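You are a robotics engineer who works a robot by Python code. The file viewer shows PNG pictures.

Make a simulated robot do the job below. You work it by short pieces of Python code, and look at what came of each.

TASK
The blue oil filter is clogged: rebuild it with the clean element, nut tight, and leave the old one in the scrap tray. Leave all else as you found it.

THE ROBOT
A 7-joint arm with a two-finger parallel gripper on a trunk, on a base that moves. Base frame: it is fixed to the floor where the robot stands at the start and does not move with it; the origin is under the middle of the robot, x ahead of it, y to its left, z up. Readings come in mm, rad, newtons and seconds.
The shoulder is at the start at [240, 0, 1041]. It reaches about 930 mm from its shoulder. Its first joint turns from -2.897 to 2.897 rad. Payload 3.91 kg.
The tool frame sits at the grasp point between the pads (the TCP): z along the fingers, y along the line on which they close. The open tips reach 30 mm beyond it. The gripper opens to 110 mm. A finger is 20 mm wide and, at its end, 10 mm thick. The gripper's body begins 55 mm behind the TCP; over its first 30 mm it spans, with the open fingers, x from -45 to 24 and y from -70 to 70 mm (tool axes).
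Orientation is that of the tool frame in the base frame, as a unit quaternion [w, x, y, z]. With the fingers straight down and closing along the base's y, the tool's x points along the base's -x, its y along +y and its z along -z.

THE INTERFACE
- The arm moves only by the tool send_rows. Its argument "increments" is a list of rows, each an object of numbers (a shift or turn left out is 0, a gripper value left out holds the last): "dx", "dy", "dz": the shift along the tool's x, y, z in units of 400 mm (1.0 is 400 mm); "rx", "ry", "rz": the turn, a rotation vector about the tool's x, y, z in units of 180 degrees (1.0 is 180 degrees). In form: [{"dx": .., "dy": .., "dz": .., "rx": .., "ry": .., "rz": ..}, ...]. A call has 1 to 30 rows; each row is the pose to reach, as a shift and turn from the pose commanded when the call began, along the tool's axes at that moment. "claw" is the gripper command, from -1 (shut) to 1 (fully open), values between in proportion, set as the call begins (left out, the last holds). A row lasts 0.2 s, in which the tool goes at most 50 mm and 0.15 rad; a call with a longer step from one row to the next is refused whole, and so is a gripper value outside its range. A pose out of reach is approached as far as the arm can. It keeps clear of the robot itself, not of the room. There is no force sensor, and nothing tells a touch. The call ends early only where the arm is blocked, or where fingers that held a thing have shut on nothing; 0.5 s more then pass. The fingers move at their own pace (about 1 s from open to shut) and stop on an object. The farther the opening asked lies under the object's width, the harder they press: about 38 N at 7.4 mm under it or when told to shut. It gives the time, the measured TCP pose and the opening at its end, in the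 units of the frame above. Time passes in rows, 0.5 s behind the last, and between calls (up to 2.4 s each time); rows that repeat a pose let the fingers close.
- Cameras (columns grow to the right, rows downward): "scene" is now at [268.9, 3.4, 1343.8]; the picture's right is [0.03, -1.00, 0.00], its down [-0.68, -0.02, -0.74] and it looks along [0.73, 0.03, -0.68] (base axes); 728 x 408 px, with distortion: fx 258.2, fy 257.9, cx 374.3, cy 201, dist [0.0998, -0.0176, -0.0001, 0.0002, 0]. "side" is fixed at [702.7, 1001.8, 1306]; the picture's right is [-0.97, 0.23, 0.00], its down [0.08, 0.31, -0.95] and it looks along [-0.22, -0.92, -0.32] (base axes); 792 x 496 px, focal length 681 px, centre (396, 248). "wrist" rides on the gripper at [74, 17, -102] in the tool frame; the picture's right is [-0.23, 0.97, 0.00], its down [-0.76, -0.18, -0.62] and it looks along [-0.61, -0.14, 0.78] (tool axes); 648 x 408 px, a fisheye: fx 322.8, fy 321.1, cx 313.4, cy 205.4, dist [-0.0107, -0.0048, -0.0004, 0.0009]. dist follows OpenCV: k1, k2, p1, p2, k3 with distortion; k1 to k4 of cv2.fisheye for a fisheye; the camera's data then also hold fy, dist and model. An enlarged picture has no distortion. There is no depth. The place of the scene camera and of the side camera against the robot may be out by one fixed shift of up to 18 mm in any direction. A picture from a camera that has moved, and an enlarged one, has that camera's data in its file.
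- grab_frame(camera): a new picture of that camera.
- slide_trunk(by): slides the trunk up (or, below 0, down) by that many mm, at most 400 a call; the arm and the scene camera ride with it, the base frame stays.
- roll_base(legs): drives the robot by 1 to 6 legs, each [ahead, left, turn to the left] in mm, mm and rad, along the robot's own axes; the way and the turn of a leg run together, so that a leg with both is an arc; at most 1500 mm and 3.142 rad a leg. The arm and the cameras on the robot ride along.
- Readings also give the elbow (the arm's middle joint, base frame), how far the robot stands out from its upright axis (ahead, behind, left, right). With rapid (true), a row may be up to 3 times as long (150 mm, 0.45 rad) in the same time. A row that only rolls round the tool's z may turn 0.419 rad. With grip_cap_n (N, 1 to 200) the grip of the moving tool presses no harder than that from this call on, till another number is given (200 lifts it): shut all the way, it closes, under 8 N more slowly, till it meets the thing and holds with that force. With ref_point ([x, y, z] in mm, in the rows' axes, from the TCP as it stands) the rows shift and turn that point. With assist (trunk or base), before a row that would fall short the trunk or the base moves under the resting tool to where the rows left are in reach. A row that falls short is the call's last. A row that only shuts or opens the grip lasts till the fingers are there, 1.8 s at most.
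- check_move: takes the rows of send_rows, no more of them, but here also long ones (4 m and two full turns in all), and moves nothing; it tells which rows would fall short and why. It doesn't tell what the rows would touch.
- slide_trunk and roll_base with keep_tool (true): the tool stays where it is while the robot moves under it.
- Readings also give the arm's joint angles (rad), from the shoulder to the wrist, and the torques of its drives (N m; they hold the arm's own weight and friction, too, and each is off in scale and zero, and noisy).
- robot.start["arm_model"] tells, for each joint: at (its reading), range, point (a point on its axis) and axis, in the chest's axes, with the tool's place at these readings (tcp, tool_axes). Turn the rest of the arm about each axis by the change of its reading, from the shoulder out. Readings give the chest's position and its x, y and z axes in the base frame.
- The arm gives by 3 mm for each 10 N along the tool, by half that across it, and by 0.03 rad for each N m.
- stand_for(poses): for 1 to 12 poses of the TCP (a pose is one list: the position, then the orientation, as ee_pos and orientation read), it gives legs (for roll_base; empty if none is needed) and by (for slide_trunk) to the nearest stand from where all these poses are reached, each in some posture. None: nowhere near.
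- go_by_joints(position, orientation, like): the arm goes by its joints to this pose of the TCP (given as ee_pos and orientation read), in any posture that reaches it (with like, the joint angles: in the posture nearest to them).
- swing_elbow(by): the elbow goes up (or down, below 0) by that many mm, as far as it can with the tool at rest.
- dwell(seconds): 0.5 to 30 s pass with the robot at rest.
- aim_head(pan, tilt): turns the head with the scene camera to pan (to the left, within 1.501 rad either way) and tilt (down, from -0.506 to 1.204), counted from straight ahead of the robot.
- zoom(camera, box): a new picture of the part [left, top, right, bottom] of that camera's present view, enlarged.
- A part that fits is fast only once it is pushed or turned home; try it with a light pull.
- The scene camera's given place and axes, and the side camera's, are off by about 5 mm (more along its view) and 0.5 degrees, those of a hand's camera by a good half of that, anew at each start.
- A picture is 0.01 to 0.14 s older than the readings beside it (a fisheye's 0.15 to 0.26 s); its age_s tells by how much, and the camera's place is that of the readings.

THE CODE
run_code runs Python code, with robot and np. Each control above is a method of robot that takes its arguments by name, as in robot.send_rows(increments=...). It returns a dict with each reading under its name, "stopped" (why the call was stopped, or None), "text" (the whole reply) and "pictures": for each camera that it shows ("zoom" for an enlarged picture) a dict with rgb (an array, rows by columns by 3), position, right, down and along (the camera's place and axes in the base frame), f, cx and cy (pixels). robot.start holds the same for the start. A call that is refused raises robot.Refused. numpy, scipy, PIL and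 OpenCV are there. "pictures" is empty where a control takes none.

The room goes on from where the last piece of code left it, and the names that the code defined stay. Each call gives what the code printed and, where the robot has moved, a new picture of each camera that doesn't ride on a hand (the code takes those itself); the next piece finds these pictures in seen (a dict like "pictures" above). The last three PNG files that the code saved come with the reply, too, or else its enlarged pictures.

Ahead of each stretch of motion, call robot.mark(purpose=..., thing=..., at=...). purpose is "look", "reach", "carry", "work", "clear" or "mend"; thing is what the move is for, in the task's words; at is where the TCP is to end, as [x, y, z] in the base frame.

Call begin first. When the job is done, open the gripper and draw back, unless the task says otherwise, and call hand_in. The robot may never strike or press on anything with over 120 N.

Request:
begin()

```text
The code runs in /workdir/runs/start0.
clock: 0.0
ee_pos: [197.6, 357.1, 1123.1]
orientation: [0.001, 0.0, 1.0, 0.001]
gripper_width: 110.0
joint angles: [-0.567, 1.979, -1.012, 1.958, -0.955, 1.874, -0.4]
joint torques: [0.22, 8.53, 6.08, -2.58, -0.05, -0.08, 0.05]
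elbow: [495.8, 198.5, 1200.5]
trunk travel left (down, up): [-556.0, 126.0]
robot x, y, heading: [0.9, 0.1, -0.002]
stands out: [560.0, 340.0, 427.0, 340.0]
chest position: [140.1, -0.2, 1041.2]
chest axes: [[1.0, 0.0, 0.0], [0.0, 1.0, 0.0], [0.0, 0.0, 1.0]]
head pan, tilt: [0.035, 0.745]
at 0 s; pictures: scene, side
```

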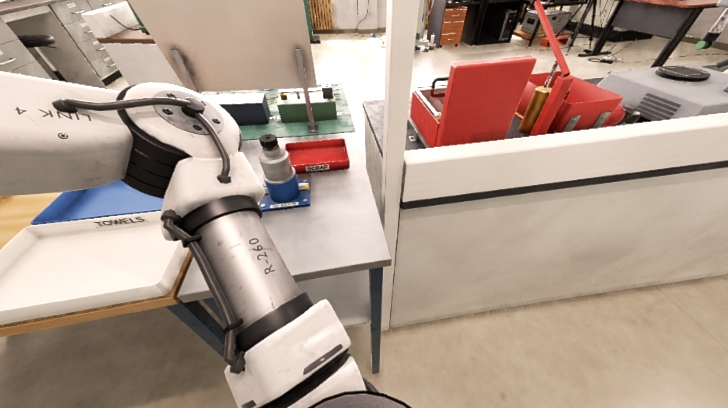

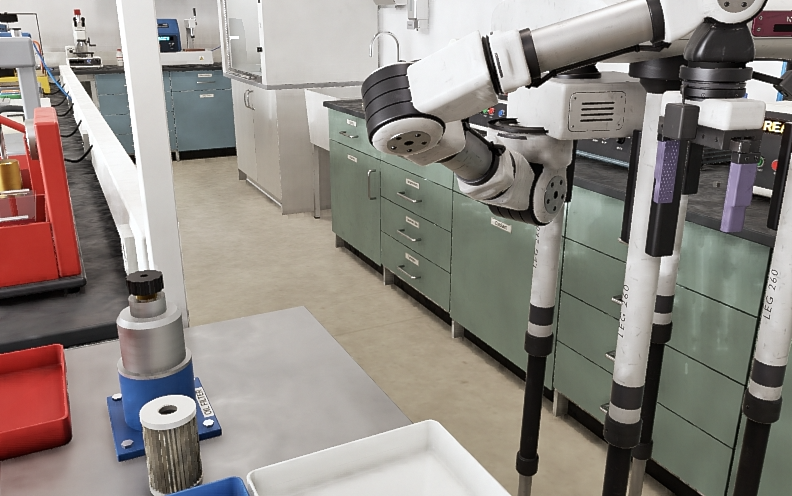

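```python
import json
from PIL import Image
print(robot.start.keys())
print(robot.start['text'])
print(robot.start['arm_model'])
for k,p in robot.start['pictures'].items():
    print(k,{a:b for a,b in p.items() if a!='rgb'})
def save(p,n): Image.fromarray(p['rgb']).save(n)
z=robot.zoom(camera='side',box=[60,250,300,496]); save(z['pictures']['zoom'],'a.png'); print({a:b for a,b in z['pictures']['zoom'].items() if a!='rgb'})
z=robot.zoom(camera='scene',box=[200,110,380,230]); save(z['pictures']['zoom'],'b.png')
z=robot.grab_frame(camera='wrist'); save(z['pictures']['wrist'],'c.png'); print({a:b for a,b in z['pictures']['wrist'].items() if a!='rgb'})
```

```text
dict_keys(['stopped', 'text', 'clock', 'ee_pos', 'orientation', 'gripper_width', 'joint angles', 'joint torques', 'elbow', 'trunk travel left (down, up)', 'robot x, y, heading', 'stands out', 'chest position', 'chest axes', 'head pan, tilt', 'pictures', 'arm_model'])
clock: 0.0
ee_pos: [197.6, 357.1, 1123.1]
orientation: [0.001, 0.0, 1.0, 0.001]
gripper_width: 110.0
joint angles: [-0.567, 1.979, -1.012, 1.958, -0.955, 1.874, -0.4]
joint torques: [0.22, 8.53, 6.08, -2.58, -0.05, -0.08, 0.05]
elbow: [495.8, 198.5, 1200.5]
trunk travel left (down, up): [-556.0, 126.0]
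robot x, y, heading: [0.9, 0.1, -0.002]
stands out: [560.0, 340.0, 427.0, 340.0]
chest position: [140.1, -0.2, 1041.2]
chest axes: [[1.0, 0.0, 0.0], [0.0, 1.0, 0.0], [0.0, 0.0, 1.0]]
head pan, tilt: [0.035, 0.745]
{'at': [-0.56723, 1.97833, -1.01281, 1.95913, -0.95504, 1.87518, -0.39968], 'range': [[-2.86234, 2.86234], [-1.15192, 2.16421], [-2.56563, 2.56563], [0.03491, 2.56563], [-2.86234, 2.86234], [-2.00713, 2.00713], [-3.00197, 3.00197]], 'point': [[100.0, 0.0, 100.0], [100.0, 0.0, 0.0], [183.6, 53.3, 42.8], [356.4, 198.9, 159.8], [272.0, 265.8, 213.8], [56.9, 356.6, 287.2], [56.9, 356.6, 217.2]], 'axis': [[0.0, 0.0, -1.0], [0.5373, -0.8434, 0.0], [0.7743, 0.4933, 0.3964], [0.001, -0.6272, 0.7788], [-0.8788, 0.3711, 0.2999], [-0.3889, -0.9213, 0.0001], [-0.0002, 0.0, -1.0]], 'slides': [False, False, False, False, False, False, False], 'tcp': [56.8, 356.6, 82.2], 'tool_axes': [[-1.0, -0.0002, 0.0002], [-0.0002, 1.0, 0.0], [-0.0002, 0.0, -1.0]]}
scene {'position': array([ 268.9,    3.4, 1343.8]), 'right': array([ 0.0345, -0.9994,  0.    ]), 'down': array([-0.6773, -0.0234, -0.7353]), 'along': array([ 0.7349,  0.0254, -0.6777]), 'f': 258.2, 'cx': 374.3, 'cy': 201.0, 'fy': 257.9, 'dist': array([ 0.0998, -0.0176, -0.0001,  0.0002,  0.    ]), 'model': 'radial', 'age_s': 0.035}
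wrist {'position': array([ 123.8,  373.8, 1225.2]), 'right': array([2.282e-01, 9.736e-01, 4.000e-04]), 'down': array([ 0.7629, -0.1791,  0.6213]), 'along': array([ 0.6049, -0.1414, -0.7836]), 'f': 322.8, 'cx': 313.4, 'cy': 205.4, 'fy': 321.1, 'dist': array([-0.0107, -0.0048, -0.0004,  0.0009]), 'model': 'fisheye', 'age_s': 0.258}
side {'position': array([ 702.7, 1001.8, 1306. ]), 'right': array([-0.9721,  0.2344,  0.    ]), 'down': array([ 0.0757,  0.3139, -0.9464]), 'along': array([-0.2219, -0.9201, -0.3229]), 'f': 681.4, 'cx': 396.0, 'cy': 248.0, 'age_s': 0.023}
{'position': array([ 702.7, 1001.8, 1306. ]), 'right': array([-0.9721,  0.2344,  0.    ]), 'down': array([ 0.0757,  0.3139, -0.9464]), 'along': array([-0.2219, -0.9201, -0.3229]), 'f': 1373.8, 'cx': 798.4, 'cy': -4.0, 'age_s': 0.023}
{'position': array([ 123.8,  373.8, 1225.2]), 'right': array([2.282e-01, 9.736e-01, 4.000e-04]), 'down': array([ 0.7629, -0.1791,  0.6213]), 'along': array([ 0.6049, -0.1414, -0.7836]), 'f': 322.8, 'cx': 313.4, 'cy': 205.4, 'fy': 321.1, 'dist': array([-0.0107, -0.0048, -0.0004,  0.0009]), 'model': 'fisheye', 'age_s': 0.258}
at 0 s; pictures: a.png, b.png, c.png
```

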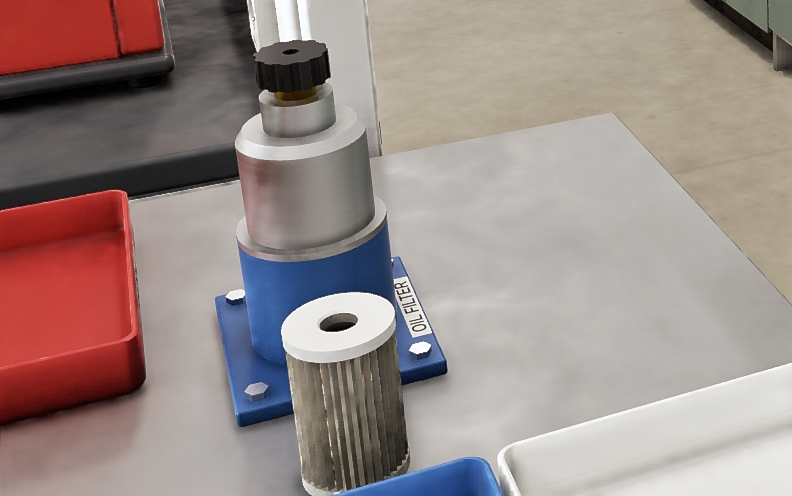

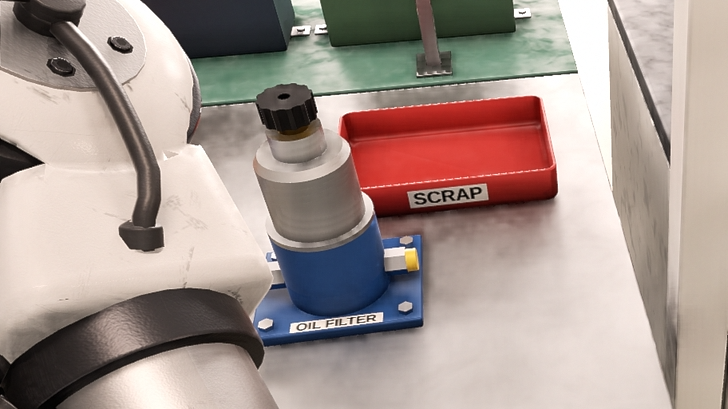

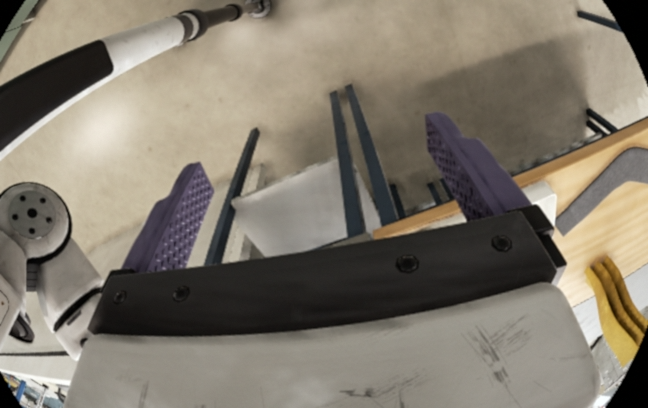

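```python
Z={}
def zm(cam,box,n):
    z=robot.zoom(camera=cam,box=box)['pictures']['zoom']; save(z,n); Z[n]=z; print(n,z['rgb'].shape,z['f'],z['cx'],z['cy']); return z
z1=zm('side',[80,258,212,340],'a.png')
z2=zm('side',[100,385,260,496],'b.png')
z3=zm('scene',[215,125,336,193],'c.png')
```

```text
a.png (496, 792, 3) 4088.2 1896.0 -58.0
b.png (496, 792, 3) 3044.7 1361.2 -612.2
c.png (409, 728, 3) 1563.2 945.3 455.6
at 0 s; pictures: a.png, b.png, c.png
```

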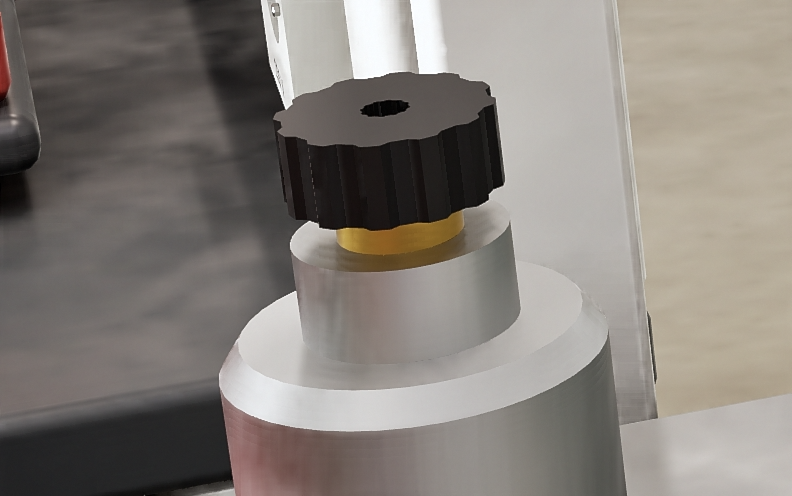

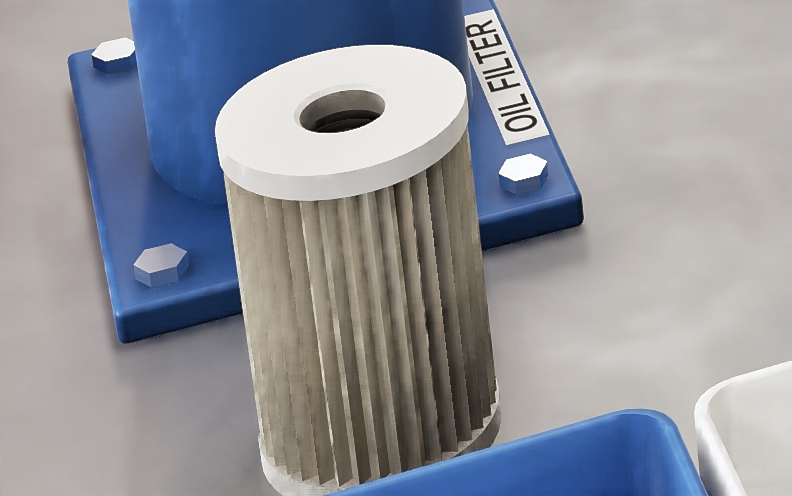

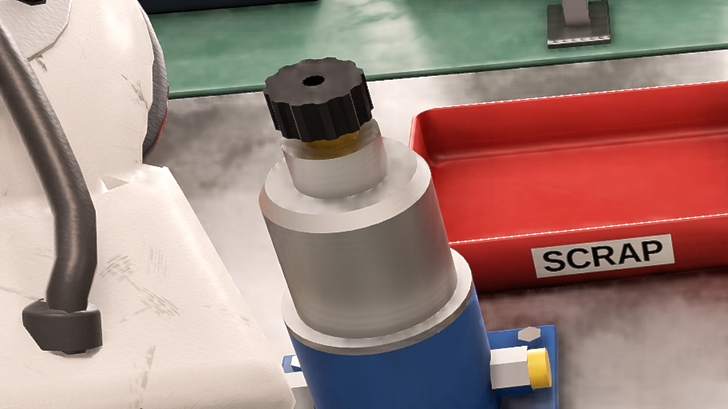

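```python
import cv2
from scipy.spatial.transform import Rotation as Rot
def ray(p,u,v):
    f=p['f']; fy=p.get('fy',f)
    K=np.array([[f,0,p['cx']],[0,fy,p['cy']],[0,0,1.]])
    m=p.get('model')
    pt=np.array([[[u,v]]],float)
    if m=='fisheye': x,y=cv2.fisheye.undistortPoints(pt,K,np.array(p['dist'],float))[0,0]
    elif m=='radial': x,y=cv2.undistortPoints(pt,K,np.array(p['dist'],float))[0,0]
    else: x,y=(u-p['cx'])/f,(v-p['cy'])/fy
    d=x*np.array(p['right'])+y*np.array(p['down'])+np.array(p['along'])
    return np.array(p['position'],float),d/np.linalg.norm(d)
def proj(p,X):
    X=np.atleast_2d(np.array(X,float))-np.array(p['position'])
    c=np.stack([X@np.array(p['right']),X@np.array(p['down']),X@np.array(p['along'])],1)
    f=p['f']; fy=p.get('fy',f)
    K=np.array([[f,0,p['cx']],[0,fy,p['cy']],[0,0,1.]])
    m=p.get('model')
    if m=='fisheye': return cv2.fisheye.projectPoints(c[None],np.zeros(3),np.zeros(3),K,np.array(p['dist'],float))[0][0]
    if m=='radial': return cv2.projectPoints(c,np.zeros(3),np.zeros(3),K,np.array(p['dist'],float))[0][:,0]
    return np.stack([c[:,0]/c[:,2]*f+p['cx'],c[:,1]/c[:,2]*fy+p['cy']],1)
def tri(*rs):
    A=np.zeros((3,3));b=np.zeros(3)
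    for o,d in rs:
        M=np.eye(3)-np.outer(d,d);A+=M;b+=M@o
    X=np.linalg.solve(A,b)
    return X,[float(np.linalg.norm(np.cross(X-o,d))) for o,d in rs]
def onz(p,u,v,z):
    o,d=ray(p,u,v); return o+d*(z-o[2])/d[2]
np.set_printoptions(precision=3,suppress=True,linewidth=150)
S0=robot.start['pictures']
print('nut top',tri(ray(z1,385,107),ray(z3,314,80)))
print('table corner',tri(ray(S0['side'],303,306),ray(S0['scene'],391,260)))
print('tray corner',tri(ray(S0['side'],62,345),ray(S0['scene'],349,161)))
```

```text
nut top (array([ 806.355,  267.676, 1039.221]), [0.12117087465532904, 0.12117087465540159])
table corner (array([608.466, -23.138, 856.958]), [3.1719286413793943, 3.171928641379654])
tray corner (array([942.46 , 105.085, 890.703]), [1.0334284871642754, 1.033428487164127])
at 0 s; pictures: none, as the robot has not moved
```

```python
z4=zm('scene',[230,160,351,228],'a.png')
z5=zm('side',[90,350,250,470],'b.png')
z6=zm('scene',[0,160,260,340],'c.png')
```

```text
a.png (409, 728, 3) 1554.3 856.2 246.1
b.png (496, 792, 3) 2816.3 1330.1 -421.6
c.png (409, 728, 3) 606.8 831.5 94.3
at 0 s; pictures: a.png, b.png, c.png
```

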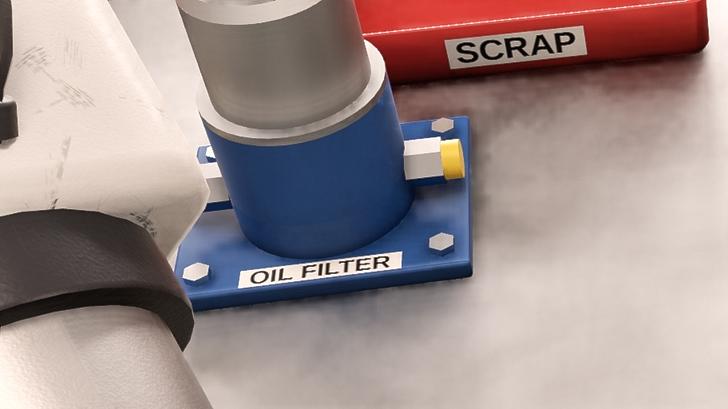

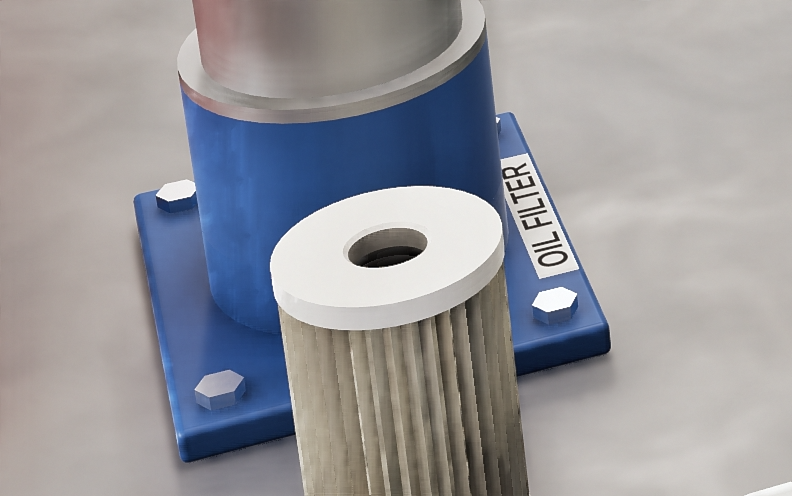

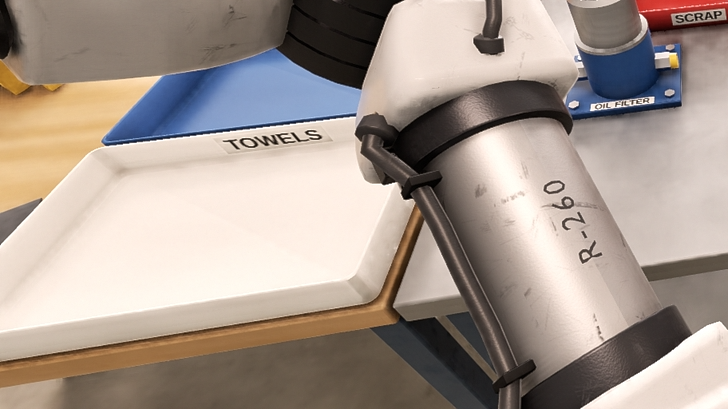

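```python
print('bolt near-left',tri(ray(z4,196,270),ray(z5,554,299)))
print('bolt far-right',tri(ray(z4,443,123),ray(z5,177,189)))
print('plate corner near right',tri(ray(z4,472,262),ray(z5,511,113)))
print('plate corner far right',tri(ray(z4,468,117),ray(z5,134,196)))
for zz in (865,870):
    print(zz,[onz(z5,*uv,zz) for uv in [(511,113),(134,196),(180,435),(608,324)]])
for zz in (935,945,955): print(onz(z5,387,246,zz))
print(onz(z2,380,440,858),)
print([onz(S0['scene'],*uv,857) for uv in [(391,260),(178,296),(355,131),(200,142)]])
print([onz(S0['scene'],*uv,888) for uv in [(286,144),(344,139),(349,161),(290,167)]])
```

```text
bolt near-left (array([752.81 , 309.989, 873.88 ]), [0.15806114172947963, 0.15806114172981664])
bolt far-right (array([860.325, 225.705, 873.696]), [0.019482256625580976, 0.019482256625751423])
plate corner near right (array([768.294, 192.387, 868.057]), [0.07836284765420655, 0.07836284765440288])
plate corner far right (array([873.677, 217.197, 867.859]), [0.4982569268401946, 0.4982569268399875])
865 [array([768.688, 186.852, 865.   ]), array([875.26 , 211.308, 865.   ]), array([845.742, 337.257, 865.   ]), array([739.142, 311.911, 865.   ])]
870 [array([767.94 , 196.092, 870.   ]), array([873.304, 220.27 , 870.   ]), array([844.12 , 344.791, 870.   ]), array([738.729, 319.733, 870.   ])]
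[785.12  375.255 935.   ]
[782.899 392.143 945.   ]
[780.677 409.031 955.   ]
[783.713 390.305 858.   ]
[array([604.773, -22.063, 857.   ]), array([515.816, 387.286, 857.   ]), array([1197.291,  110.827,  857.   ]), array([1080.7  ,  642.281,  857.   ])]
[array([1035.505,  326.606,  888.   ]), array([1079.074,  137.256,  888.   ]), array([944.663, 105.729, 888.   ]), array([904.953, 278.328, 888.   ])]
at 0 s; pictures: none, as the robot has not moved
```

```python
print('post foot',onz(S0['scene'],386,331,0), 'wall foot',onz(S0['scene'],600,294,0),'table leg',onz(S0['scene'],376,372,0))
print('wood table edge',[onz(S0['scene'],*uv,857) for uv in [(176,297),(0,328)]])
print('white tray corner',tri(ray(S0['side'],432,421),ray(z6,365,285)))
AM=robot.start['arm_model']
def fk(q,chest=np.zeros(3),Rc=np.eye(3)):
    R=np.eye(3);t=np.zeros(3);pts=[]
    for i in range(7):
        p=np.array(AM['point'][i]);a=np.array(AM['axis'][i]);a=a/np.linalg.norm(a)
        pts.append(R@p+t)
        Ri=Rot.from_rotvec(a*(q[i]-AM['at'][i])).as_matrix()
        t=R@(p-Ri@p)+t;R=R@Ri
    tcp=R@np.array(AM['tcp'])+t; Rt=R@np.array(AM['tool_axes']).T
    return Rc@tcp+chest,Rc@Rt,[Rc@p+chest for p in pts]
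R0=np.diag([-1.,1,-1])
def Rdown(yaw): return Rot.from_euler('z',yaw).as_matrix()@R0
def quat(R):
    q=Rot.from_matrix(R).as_quat(); return [float(q[3]),float(q[0]),float(q[1]),float(q[2])]
def Rq(q): return Rot.from_quat([q[1],q[2],q[3],q[0]]).as_matrix()
P=lambda x,y,z,yaw=0:[x,y,z]+quat(Rdown(yaw))
print(robot.stand_for(poses=[P(806,268,1030),P(806,268,1150),P(985,215,945),P(985,215,1050),P(783,391,935),P(700,150,880)])['text'])
def rowto(p0,Rr0,p,R):
    d=Rr0.T@(np.array(p,float)-p0)/400; r=Rot.from_matrix(Rr0.T@R).as_rotvec()/np.pi
    return dict(dx=float(d[0]),dy=float(d[1]),dz=float(d[2]),rx=float(r[0]),ry=float(r[1]),rz=float(r[2]))
p0=np.array(robot.start['ee_pos']);Rs=Rq(robot.start['orientation'])
r=robot.check_move(increments=[rowto(p0,Rs,[806,268,1120],Rdown(0))]);print(r)
```

```text
post foot [789.361 -35.8     0.   ] wall foot [ 1044.247 -1158.26      0.   ] table leg [622.92    8.301   0.   ]
wood table edge [array([513.86 , 389.711, 857.   ]), array([460.487, 638.412, 857.   ])]
white tray corner (array([515.63 , 393.929, 892.318]), [0.5587279702431165, 0.5587279702431585])
legs: [[225.0, 0.0, 0.0]]
by: 100.0
{'stopped': None, 'text': 'every row is in reach', 'every row is in reach': '', 'pictures': {}}
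at 0 s; pictures: scene, side
```

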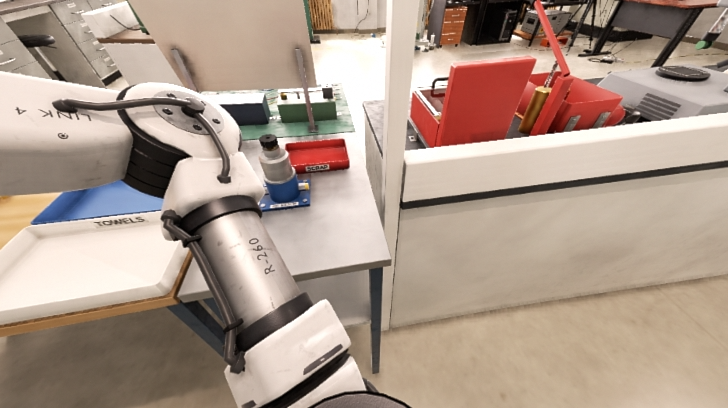

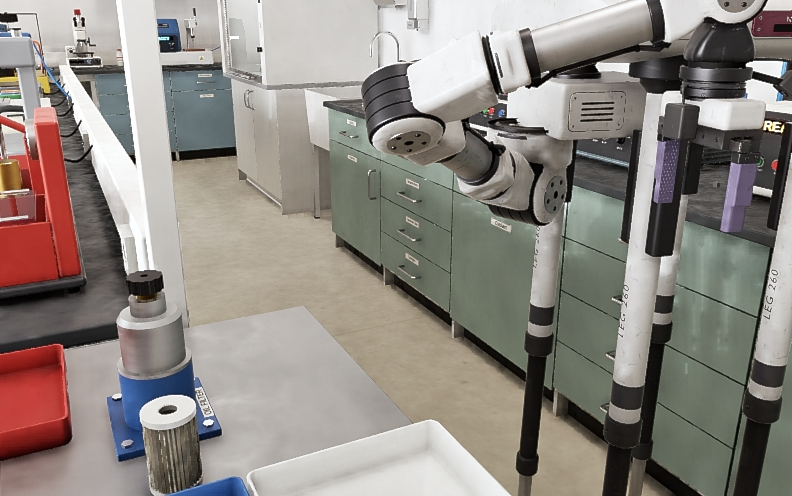

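```python
w=robot.start['pictures']['wrist']
print('foot',onz(w,257,6,30),'table legs',onz(w,335,93,0),onz(w,349,86,0),onz(w,255,130,0))
LOG=[]
class C: p=np.array(robot.start['ee_pos'],float); yaw=0.0; last=robot.start
def show(r):
    C.last=r; LOG.append((C.p.copy(),C.yaw,{k:v for k,v in r.items() if k not in('pictures','text')}))
    Rm=Rq(r['orientation']); e=Rot.from_matrix(Rm@Rdown(C.yaw).T).as_rotvec()
    print('t',r['clock'],'stopped',r['stopped'],'ee',r['ee_pos'],'err',np.array(r['ee_pos'])-C.p,'rot err',e,'yaw',round(C.yaw,3),'w',r['gripper_width'])
    print('   q',r['joint angles'],'tau',r['joint torques'],'elbow',r['elbow'])
def send(poses,claw=None,**kw):
    Rr=Rdown(C.yaw)
    rows=[rowto(C.p,Rr,p,Rdown(y)) for p,y in poses]
    for row in rows: row['rx']=0.0; row['ry']=0.0
    if claw is not None: kw['claw']=float(claw)
    r=robot.send_rows(increments=rows,**kw)
    C.p=np.array(poses[-1][0],float);C.yaw=poses[-1][1]
    show(r); return r
def opening(mm): return mm/55.0-1
def path(wps,v=45,wv=0.14,blend=0,ease=True):
    # wps: list of (pos,yaw); rounded corners; eased ends
    pts=[np.r_[C.p,C.yaw]]+[np.r_[np.array(p,float),y] for p,y in wps]
    dense=[pts[0]]
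    bl=blend if hasattr(blend,'__len__') else [blend]*len(pts)
    for i in range(1,len(pts)-1):
        a,b,c=pts[i-1],pts[i],pts[i+1]
        la,lc=np.linalg.norm((b-a)[:3]),np.linalg.norm((c-b)[:3])
        k=bl[i-1]
        if k>0 and la>1e-6 and lc>1e-6:
            s=b+(a-b)*min(k/la,0.5);e=b+(c-b)*min(k/lc,0.5)
            for t in np.linspace(0,1,15): dense.append((1-t)**2*s+2*t*(1-t)*b+t*t*e)
        else: dense.append(b)
    dense.append(pts[-1]);dense=np.array(dense)
    d=np.diff(dense,axis=0);cost=np.maximum(np.linalg.norm(d[:,:3],axis=1)/v,np.abs(d[:,3])/wv)+1e-9
    s=np.r_[0,np.cumsum(cost)];T=s[-1]
    n=max(1,int(np.ceil(T-1e-6)))
    while True:
        wts=np.ones(n)
        if ease and n>=3: wts[0]=0.55;wts[-1]=0.45
        if T*wts.max()/wts.sum()<=1+1e-6: break
        n+=1
    ss=np.cumsum(wts)/wts.sum()*T
    out=np.stack([np.interp(ss,s,dense[:,k]) for k in range(4)],1)
    return [(o[:3],float(o[3])) for o in out]
def chk(poses):
    Rr=Rdown(C.yaw)
    return robot.check_move(increments=[rowto(C.p,Rr,p,Rdown(y)) for p,y in poses])['text']
robot.mark(purpose='reach',thing='nut of the blue oil filter',at=[806,268,1035])
r=robot.slide_trunk(by=100); print(r['text'])
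C.p=np.array(r['ee_pos'],float)
ps=path([([640,250,1150],-2.0)])
print(len(ps),chk(ps))
```

```text
foot [125.174 170.325  30.   ] table legs [537.576 364.535   0.   ] [519.811 424.132   0.   ] [618.973   6.957   0.   ]
clock: 1.8
ee_pos: [196.5, 356.5, 1223.7]
orientation: [0.0, 0.0, 1.0, 0.001]
gripper_width: 110.0
joint angles: [-0.567, 1.977, -1.014, 1.96, -0.955, 1.874, -0.4]
joint torques: [0.1, 9.16, 6.04, -2.94, 0.06, -0.03, -0.04]
elbow: [495.6, 199.9, 1298.8]
trunk travel left (down, up): [-656.0, 26.0]
robot x, y, heading: [0.9, 0.1, -0.002]
stands out: [561.0, 340.0, 427.0, 340.0]
chest position: [140.3, 0.9, 1141.7]
chest axes: [[1.0, 0.0, -0.0002], [0.0, 1.0, -0.0001], [0.0002, 0.0001, 1.0]]
head pan, tilt: [0.035, 0.745]
16 every row is in reach
at 2 s; pictures: scene, side
```

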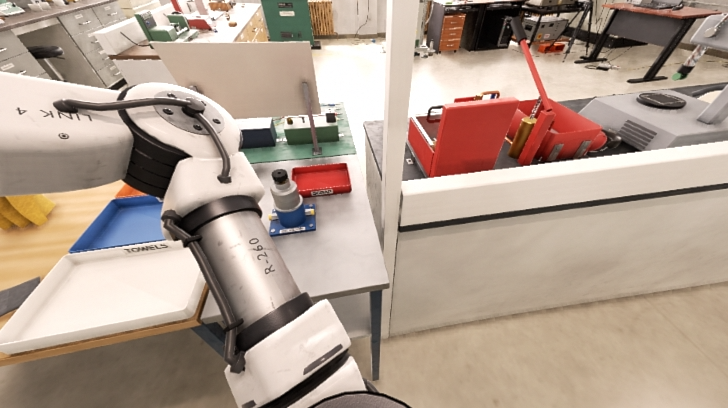

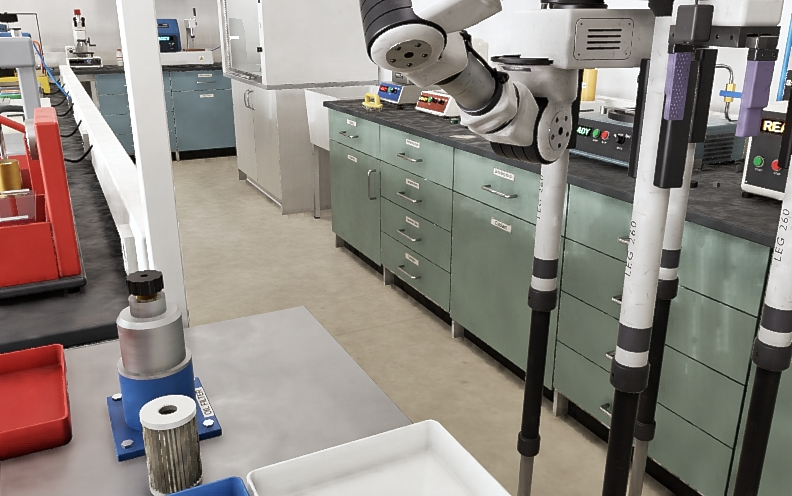

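```python
C.p=np.array([197.0,356.8,1223.3])
r=send(path([([630,255,1150],-2.0)]),claw=opening(70))
W={}
def wr(n):
    z=robot.grab_frame(camera='wrist')['pictures']['wrist']; save(z,n); return z
w1=wr('w.png')
```

```text
t 5.4 stopped None ee [628.9, 256.8, 1150.9] err [-1.1  1.8  0.9] rot err [ 0.004 -0.002 -0.003] yaw -2.0 w 69.9
   q [0.372, 1.913, -1.288, 1.763, -1.175, 1.763, 0.34] tau [-0.24, 11.52, 7.09, -1.73, -0.16, -0.06, 0.02] elbow [564.1, -90.1, 1273.0]
at 5 s; pictures: scene, side, w.png
```

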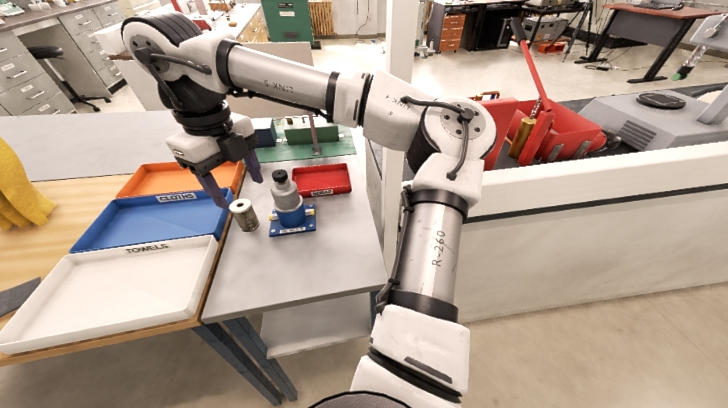

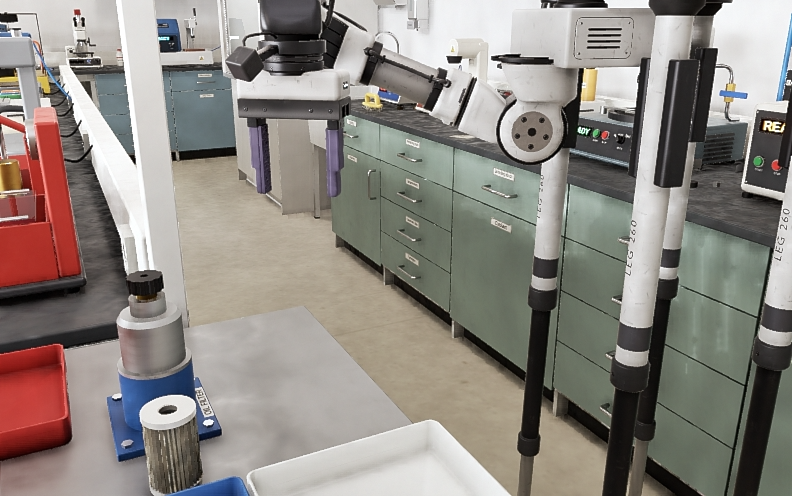

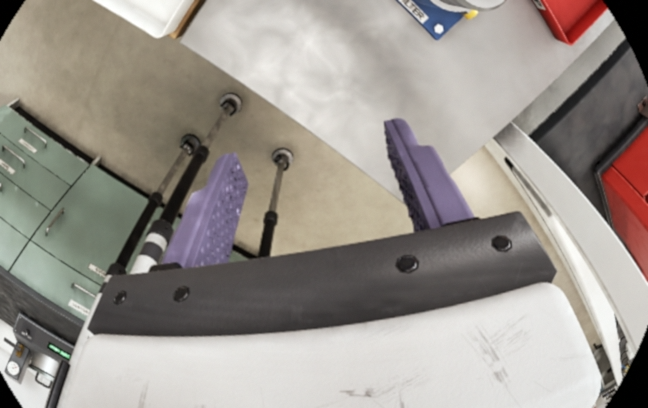

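```python
S1=seen
za=zm('scene',[170,130,370,245],'a.png')
zb=zm('scene',[205,175,326,243],'b.png')
zc=zm('side',[220,110,380,210],'c.png')
```

```text
a.png (409, 728, 3) 922.0 718.6 251.7
b.png (409, 728, 3) 1557.8 1001.3 156.3
c.png (496, 792, 3) 3372.8 871.2 683.6
at 5 s; pictures: a.png, b.png, c.png
```

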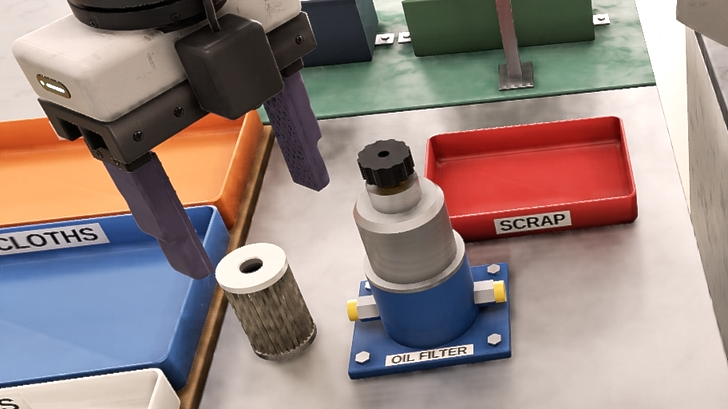

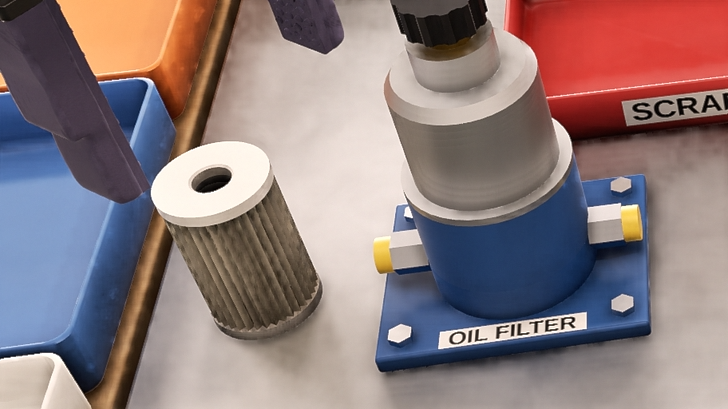

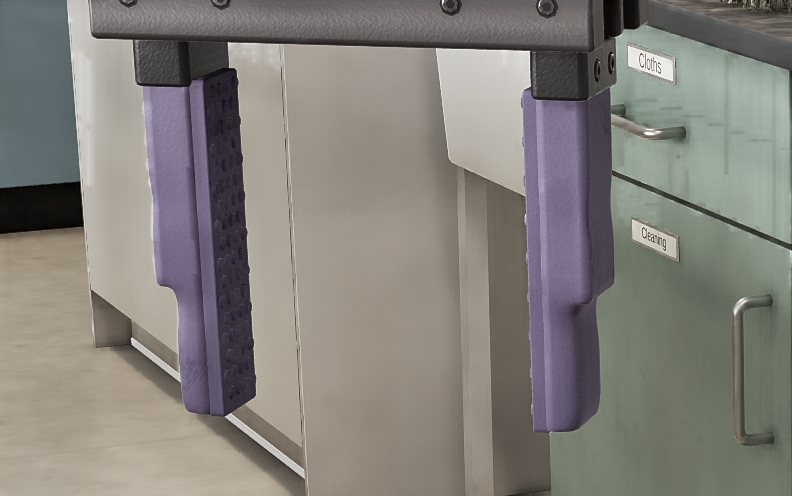

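```python
print('cab foot',[onz(w1,*uv,0) for uv in [(18,103),(100,160),(250,255)]])
print('feet',[onz(w1,*uv,50) for uv in [(231,104),(190,144),(282,157)]])
print('nut',tri(ray(z1,385,107),ray(za,384,153)),'elem',tri(ray(z5,387,246),ray(zb,211,179)))
print('post',[tri(ray(S0['side'],*a),ray(S0['scene'],*b)) for a,b in [((190,326),(384,190)),((160,100),(387,50))]])
def tips(r,zt=30):
    Rm=Rq(r['orientation']);p=np.array(r['ee_pos']);w=r['gripper_width']/2
    return np.array([p+Rm@np.array([sx*10,sy*w,zt]) for sy in(-1,1) for sx in(-1,1)])
print(proj(zc,tips(C.last)),proj(za,tips(C.last)),proj(w1,tips(C.last)))
```

```text
cab foot [array([-777.09 , 1105.575,    0.   ]), array([-627.918,  457.866,    0.   ]), array([-448.387, -531.796,    0.   ])]
feet [array([149.827, 175.877,  50.   ]), array([-123.752,  167.67 ,   50.   ]), array([ 148.316, -141.961,   50.   ])]
nut (array([ 806.48 ,  267.667, 1039.402]), [0.09598260535687482, 0.0959826053567933]) elem (array([783.208, 390.354, 944.016]), [0.10119105069536076, 0.10119105069542346])
post [(array([798.946,   1.044, 871.158]), [19.772483126967515, 19.77248312696745]), (array([ 797.511,    0.24 , 1208.393]), [12.533538126993585, 12.533538126993172])]
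[[576.881 396.165]
 [551.985 417.266]
 [284.182 381.763]
 [252.531 402.155]] [[226.787 276.511]
 [198.659 264.102]
 [327.834 197.781]
 [300.922 187.472]] [[248.725 190.062]
 [234.922 157.264]
 [386.621 163.712]
 [381.869 126.913]]
at 5 s; pictures: none, as the robot has not moved
```

```python
robot.mark(purpose='reach',thing='nut of the blue oil filter',at=[802,268,1045])
r=robot.roll_base(legs=[[110,300,0]],keep_tool=True); print(r['text']); show(r)
```

```text
clock: 12.2
ee_pos: [629.1, 258.3, 1149.8]
orientation: [0.0, 0.842, 0.54, 0.002]
gripper_width: 69.9
joint angles: [1.253, 1.641, -0.885, 2.311, -1.018, 1.998, 0.066]
joint torques: [0.16, 9.08, 5.02, -2.37, -0.08, -0.03, 0.1]
elbow: [488.0, -30.0, 1188.2]
trunk travel left (down, up): [-655.0, 27.0]
robot x, y, heading: [110.9, 299.7, 0.0]
stands out: [590.0, 340.0, 340.0, 401.0]
chest position: [249.3, 301.4, 1140.7]
chest axes: [[1.0, 0.0007, -0.0001], [-0.0007, 1.0, -0.0003], [0.0001, 0.0003, 1.0]]
head pan, tilt: [0.035, 0.745]
t 12.2 stopped None ee [629.1, 258.3, 1149.8] err [-0.9  3.3 -0.2] rot err [ 0.002 -0.003 -0.001] yaw -2.0 w 69.9
   q [1.253, 1.641, -0.885, 2.311, -1.018, 1.998, 0.066] tau [0.16, 9.08, 5.02, -2.37, -0.08, -0.03, 0.1] elbow [488.0, -30.0, 1188.2]
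at 12 s; pictures: scene, side
```

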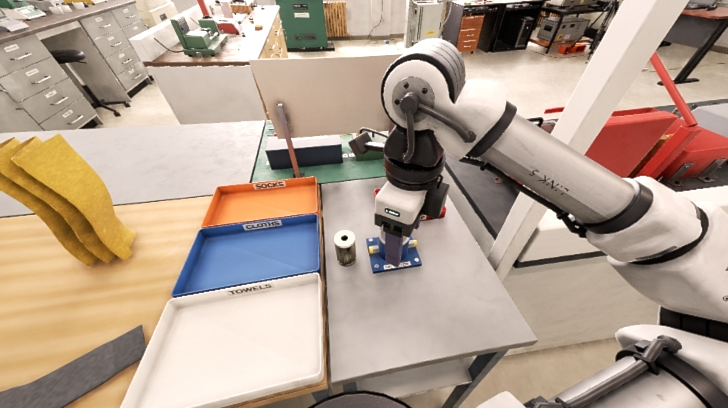

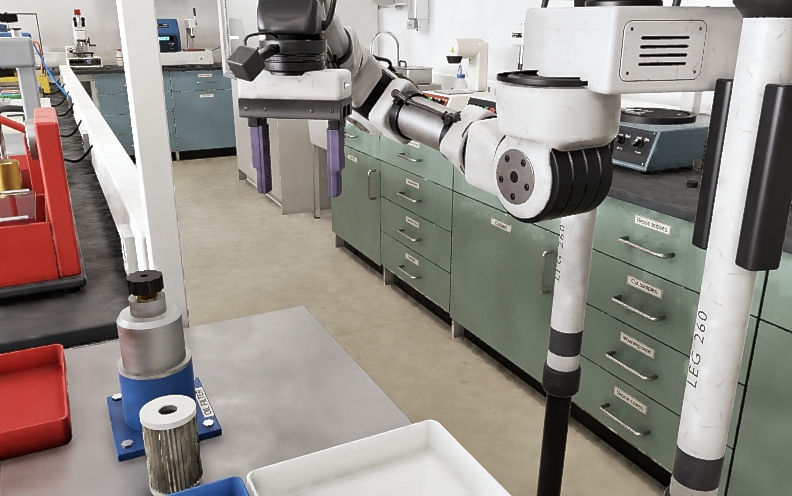

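```python
C.p=np.array([629.5,257.0,1150.0])
r=send(path([([801,268,1105],-3.37)]))
S=seen
w2=wr('w.png'); r2=r
zs2=zm('side',[80,190,230,300],'a.png')
zc2=zm('scene',[340,180,461,248],'b.png')
```

```text
t 14.9 stopped None ee [799.4, 268.8, 1105.0] err [-1.6  0.8  0. ] rot err [ 0.004 -0.    -0.004] yaw -3.37 w 69.9
   q [1.084, 1.943, -1.384, 1.876, -1.161, 1.621, 1.072] tau [0.62, 10.86, 7.24, -2.02, -0.15, -0.1, -0.01] elbow [535.6, 22.6, 1277.9]
a.png (496, 792, 3) 3072.4 1482.7 261.5
b.png (409, 728, 3) 1556.0 208.6 126.2
at 15 s; pictures: scene, side, w.png, a.png, b.png
```

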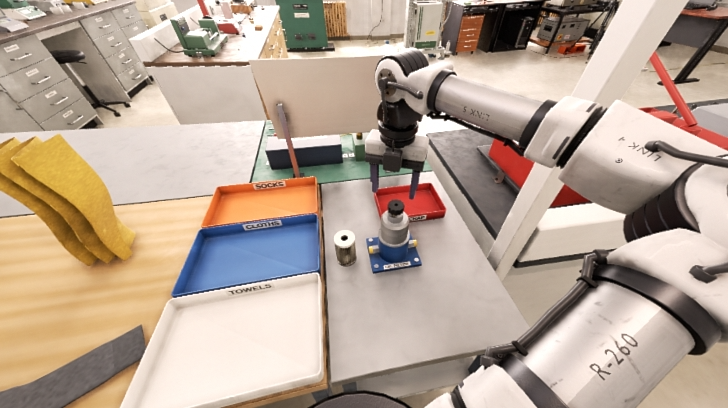

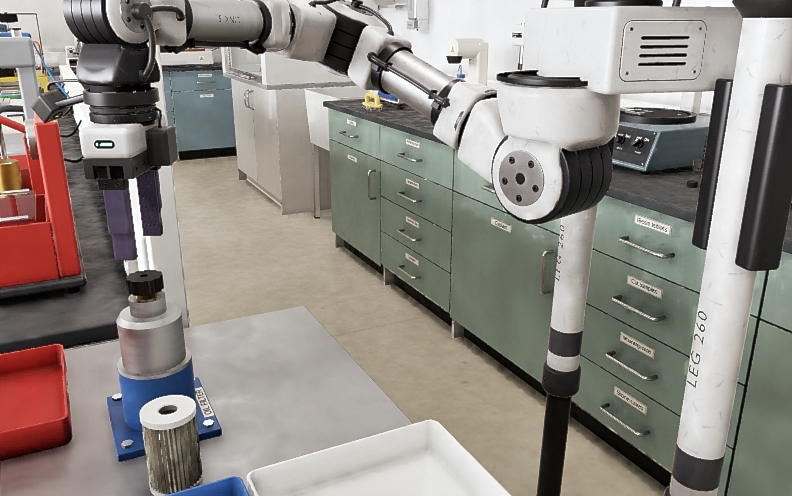

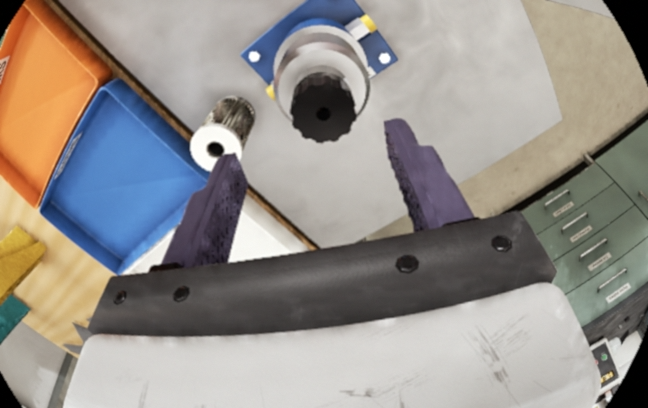

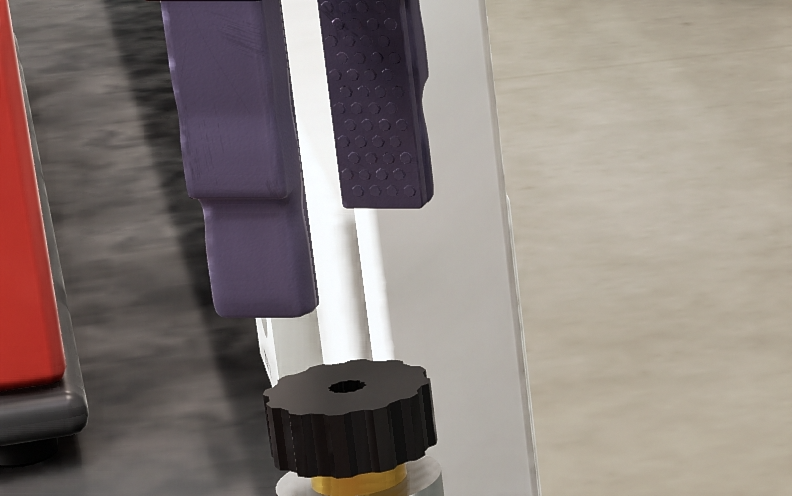

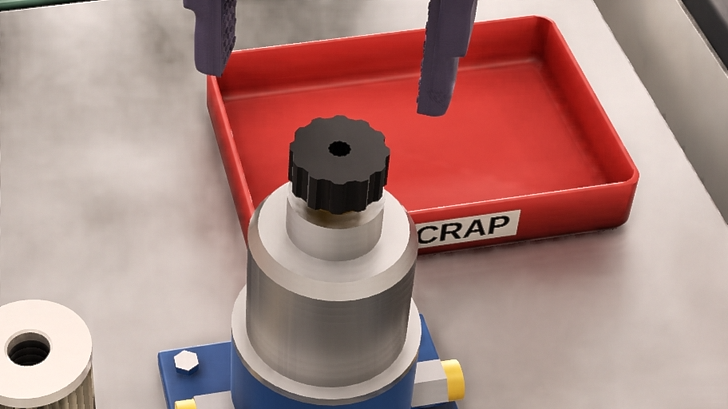

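```python
print('nut',tri(ray(zs2,347,386),ray(zc2,339.5,148.5)))
print('elem',tri(ray(z5,387,246),ray(zc2,28,348)))
def fboxes(p,Rm,w,zt=30,z0=0):
    segs=[]
    for sy in(-1,1):
        c=[p+Rm@np.array([x,sy*(w/2+t),zt]) for x,t in[(-10,0),(10,0),(10,10),(-10,10)]]
        for i in range(4):
            segs.append((c[i],c[(i+1)%4])); segs.append((c[i],c[i]-Rm[:,2]*(zt-z0)))
    return segs
def circ(c,rad,n=48):
    a=np.linspace(0,2*np.pi,n+1);Q=np.array(c,float)+rad*np.stack([np.cos(a),np.sin(a),0*a],1)
    return [(Q[i],Q[i+1]) for i in range(n)]
def overlay(pic,segs,name,crop=None,k=2,gam=1.0):
    im=pic['rgb']
    if gam!=1: im=(255*(im/255.)**gam).astype(np.uint8)
    x0=y0=0
    if crop: x0,y0,x1,y1=crop; im=im[y0:y1,x0:x1]
    im=cv2.resize(im,None,fx=k,fy=k,interpolation=cv2.INTER_CUBIC).copy()
    for a,b in segs:
        uv=(proj(pic,[a,b])-[x0,y0])*k
        cv2.line(im,tuple(int(round(x*16)) for x in uv[0]),tuple(int(round(x*16)) for x in uv[1]),(0,255,0),1,cv2.LINE_AA,4)
    Image.fromarray(im).save(name)
off=np.array([4.5,0,-2.0])
sg=fboxes(np.array(r2['ee_pos'])+off,Rq(r2['orientation']),69.9)+circ([806.4,267.7,1039.3],21)
overlay(zs2,sg,'a.png',[180,150,480,490],3,0.7);overlay(zc2,sg,'b.png',[160,0,500,230],3,0.7)
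print(onz(w2,323,113.5,1041.3),onz(w2,215,149,946))
```

```text
nut (array([ 805.806,  269.538, 1039.401]), [0.6117824558328664, 0.6117824558327687])
elem (array([782.518, 392.141, 944.624]), [0.5136167695414348, 0.5136167695413648])
[ 805.333  260.828 1041.3  ] [784.536 381.731 946.   ]
at 15 s; pictures: a.png, b.png
```

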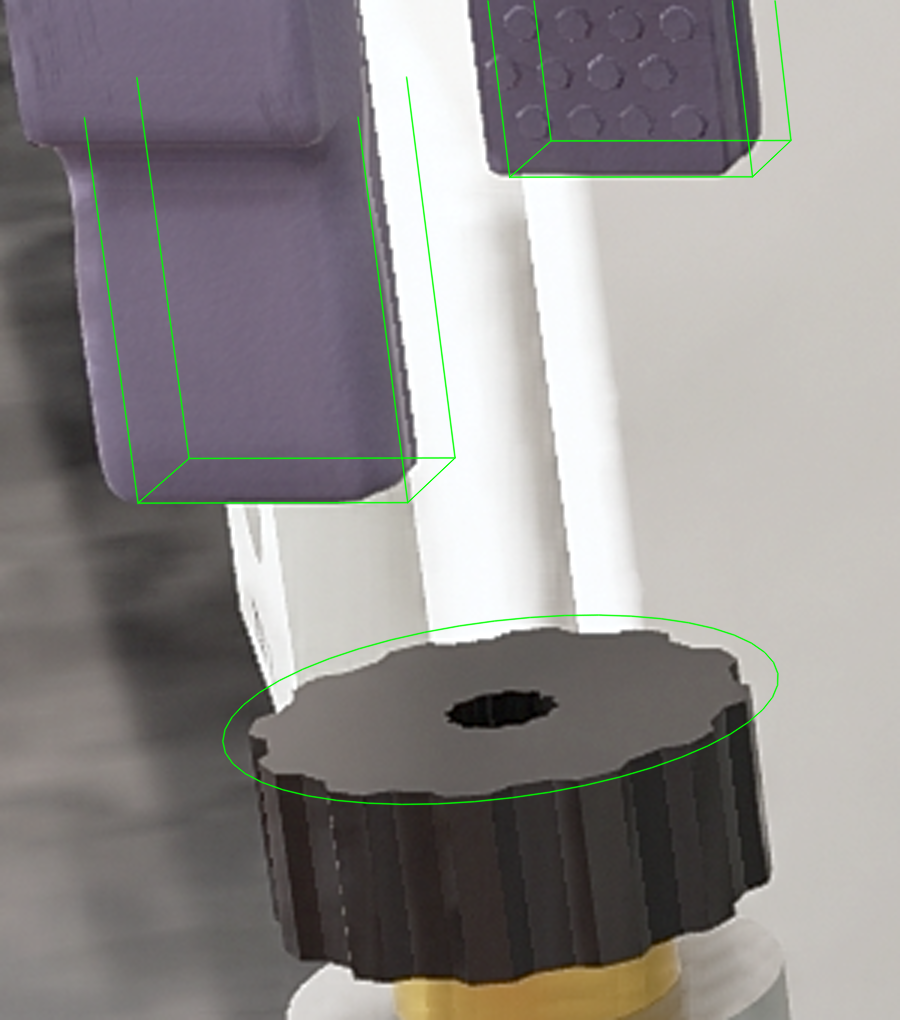

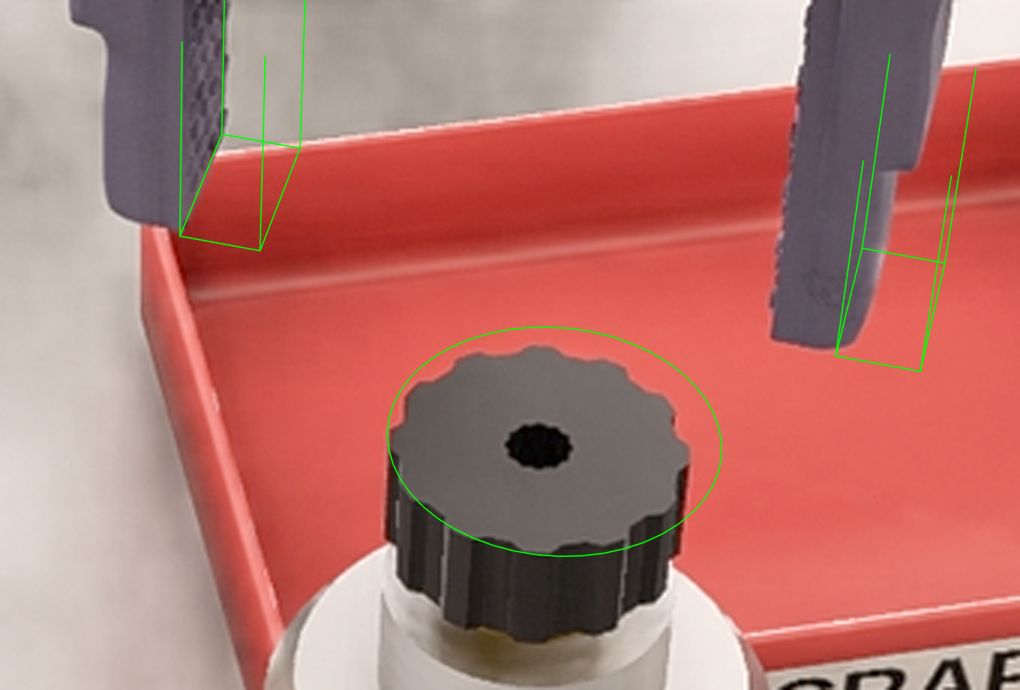

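```python
from scipy.optimize import least_squares
Rm=Rq(r2['orientation']);pe=np.array(r2['ee_pos'])
mid=pe+off+Rm@np.array([0,0,30])
us=proj(zs2,mid)[0]+np.array([-34,-1.5])/3
uc=proj(zc2,mid)[0]+np.array([-74,-19])/3
X,res=tri(ray(zs2,*us),ray(zc2,*uc));print(X,res)
off=X-(pe+Rm@np.array([0,0,30]));print(off)
NUTc=np.array([805.8,269.5,1039.4])
sg=fboxes(pe+off,Rm,71)+circ(NUTc,19)+circ(NUTc-[0,0,16],19)
overlay(zs2,sg,'a.png',[180,150,480,490],3,0.7);overlay(zc2,sg,'b.png',[160,0,500,230],3,0.7)
print('nut in robot',NUTc-off)
# heights on the filter axis from the side view
def hz(pic,u,v,c,rad):
    o,d=ray(pic,u,v);a=d[:2]@d[:2];b=2*d[:2]@(o[:2]-c[:2]);cc=(o[:2]-c[:2])@(o[:2]-c[:2])-rad**2
    t=(-b-np.sqrt(max(b*b-4*a*cc,0)))/2/a;return (o+t*d)[2]
def radius(pic,u,v,c):
    o,d=ray(pic,u,v);n=d[:2]/np.linalg.norm(d[:2]);e=c[:2]-o[:2];return float(n[0]*e[1]-n[1]*e[0])
for n,l,rr,fr in [('nut',(273,122),(496,100),[(385,146),(395,228)]),('hub',(336,235),(464,220),[(400,254)]),('neck',(290,250),(511,222),[(400,270),(410,362)]),('bowl',(219,380),(609,330),[(420,427)])]:
    a,b=radius(z1,*l,NUTc),radius(z1,*rr,NUTc);rad=abs(a-b)/2
    print(n,a,b,rad,[hz(z1,*f,NUTc,rad) for f in fr])
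a,b=radius(z5,178,65,NUTc),radius(z5,485,15,NUTc);rad=abs(a-b)/2;print('flange',rad,hz(z5,335,105,NUTc,rad),hz(z5,335,121,NUTc,rad))
```

```text
[ 804.758  277.869 1075.751] [0.5295636120432081, 0.5295636120435699]
[5.344 8.949 0.751]
nut in robot [ 800.456  260.551 1038.649]
nut -19.265885262009988 18.560374369690734 18.91312981585036 [np.float64(1039.5570753679335), np.float64(1023.9394830093619)]
hub -11.361017462355605 10.624242199254269 10.992629830804937 [np.float64(1015.738406565071)]
neck -19.365492021589702 18.656393937733696 19.0109429796617 [np.float64(1015.8976768224139), np.float64(998.0158211660028)]
bowl -34.14978447490364 33.593600614659735 33.87169254478169 [np.float64(991.7697649181682)]
flange 39.74066116030153 939.2863133706466 934.6625093651426
at 15 s; pictures: a.png, b.png
```

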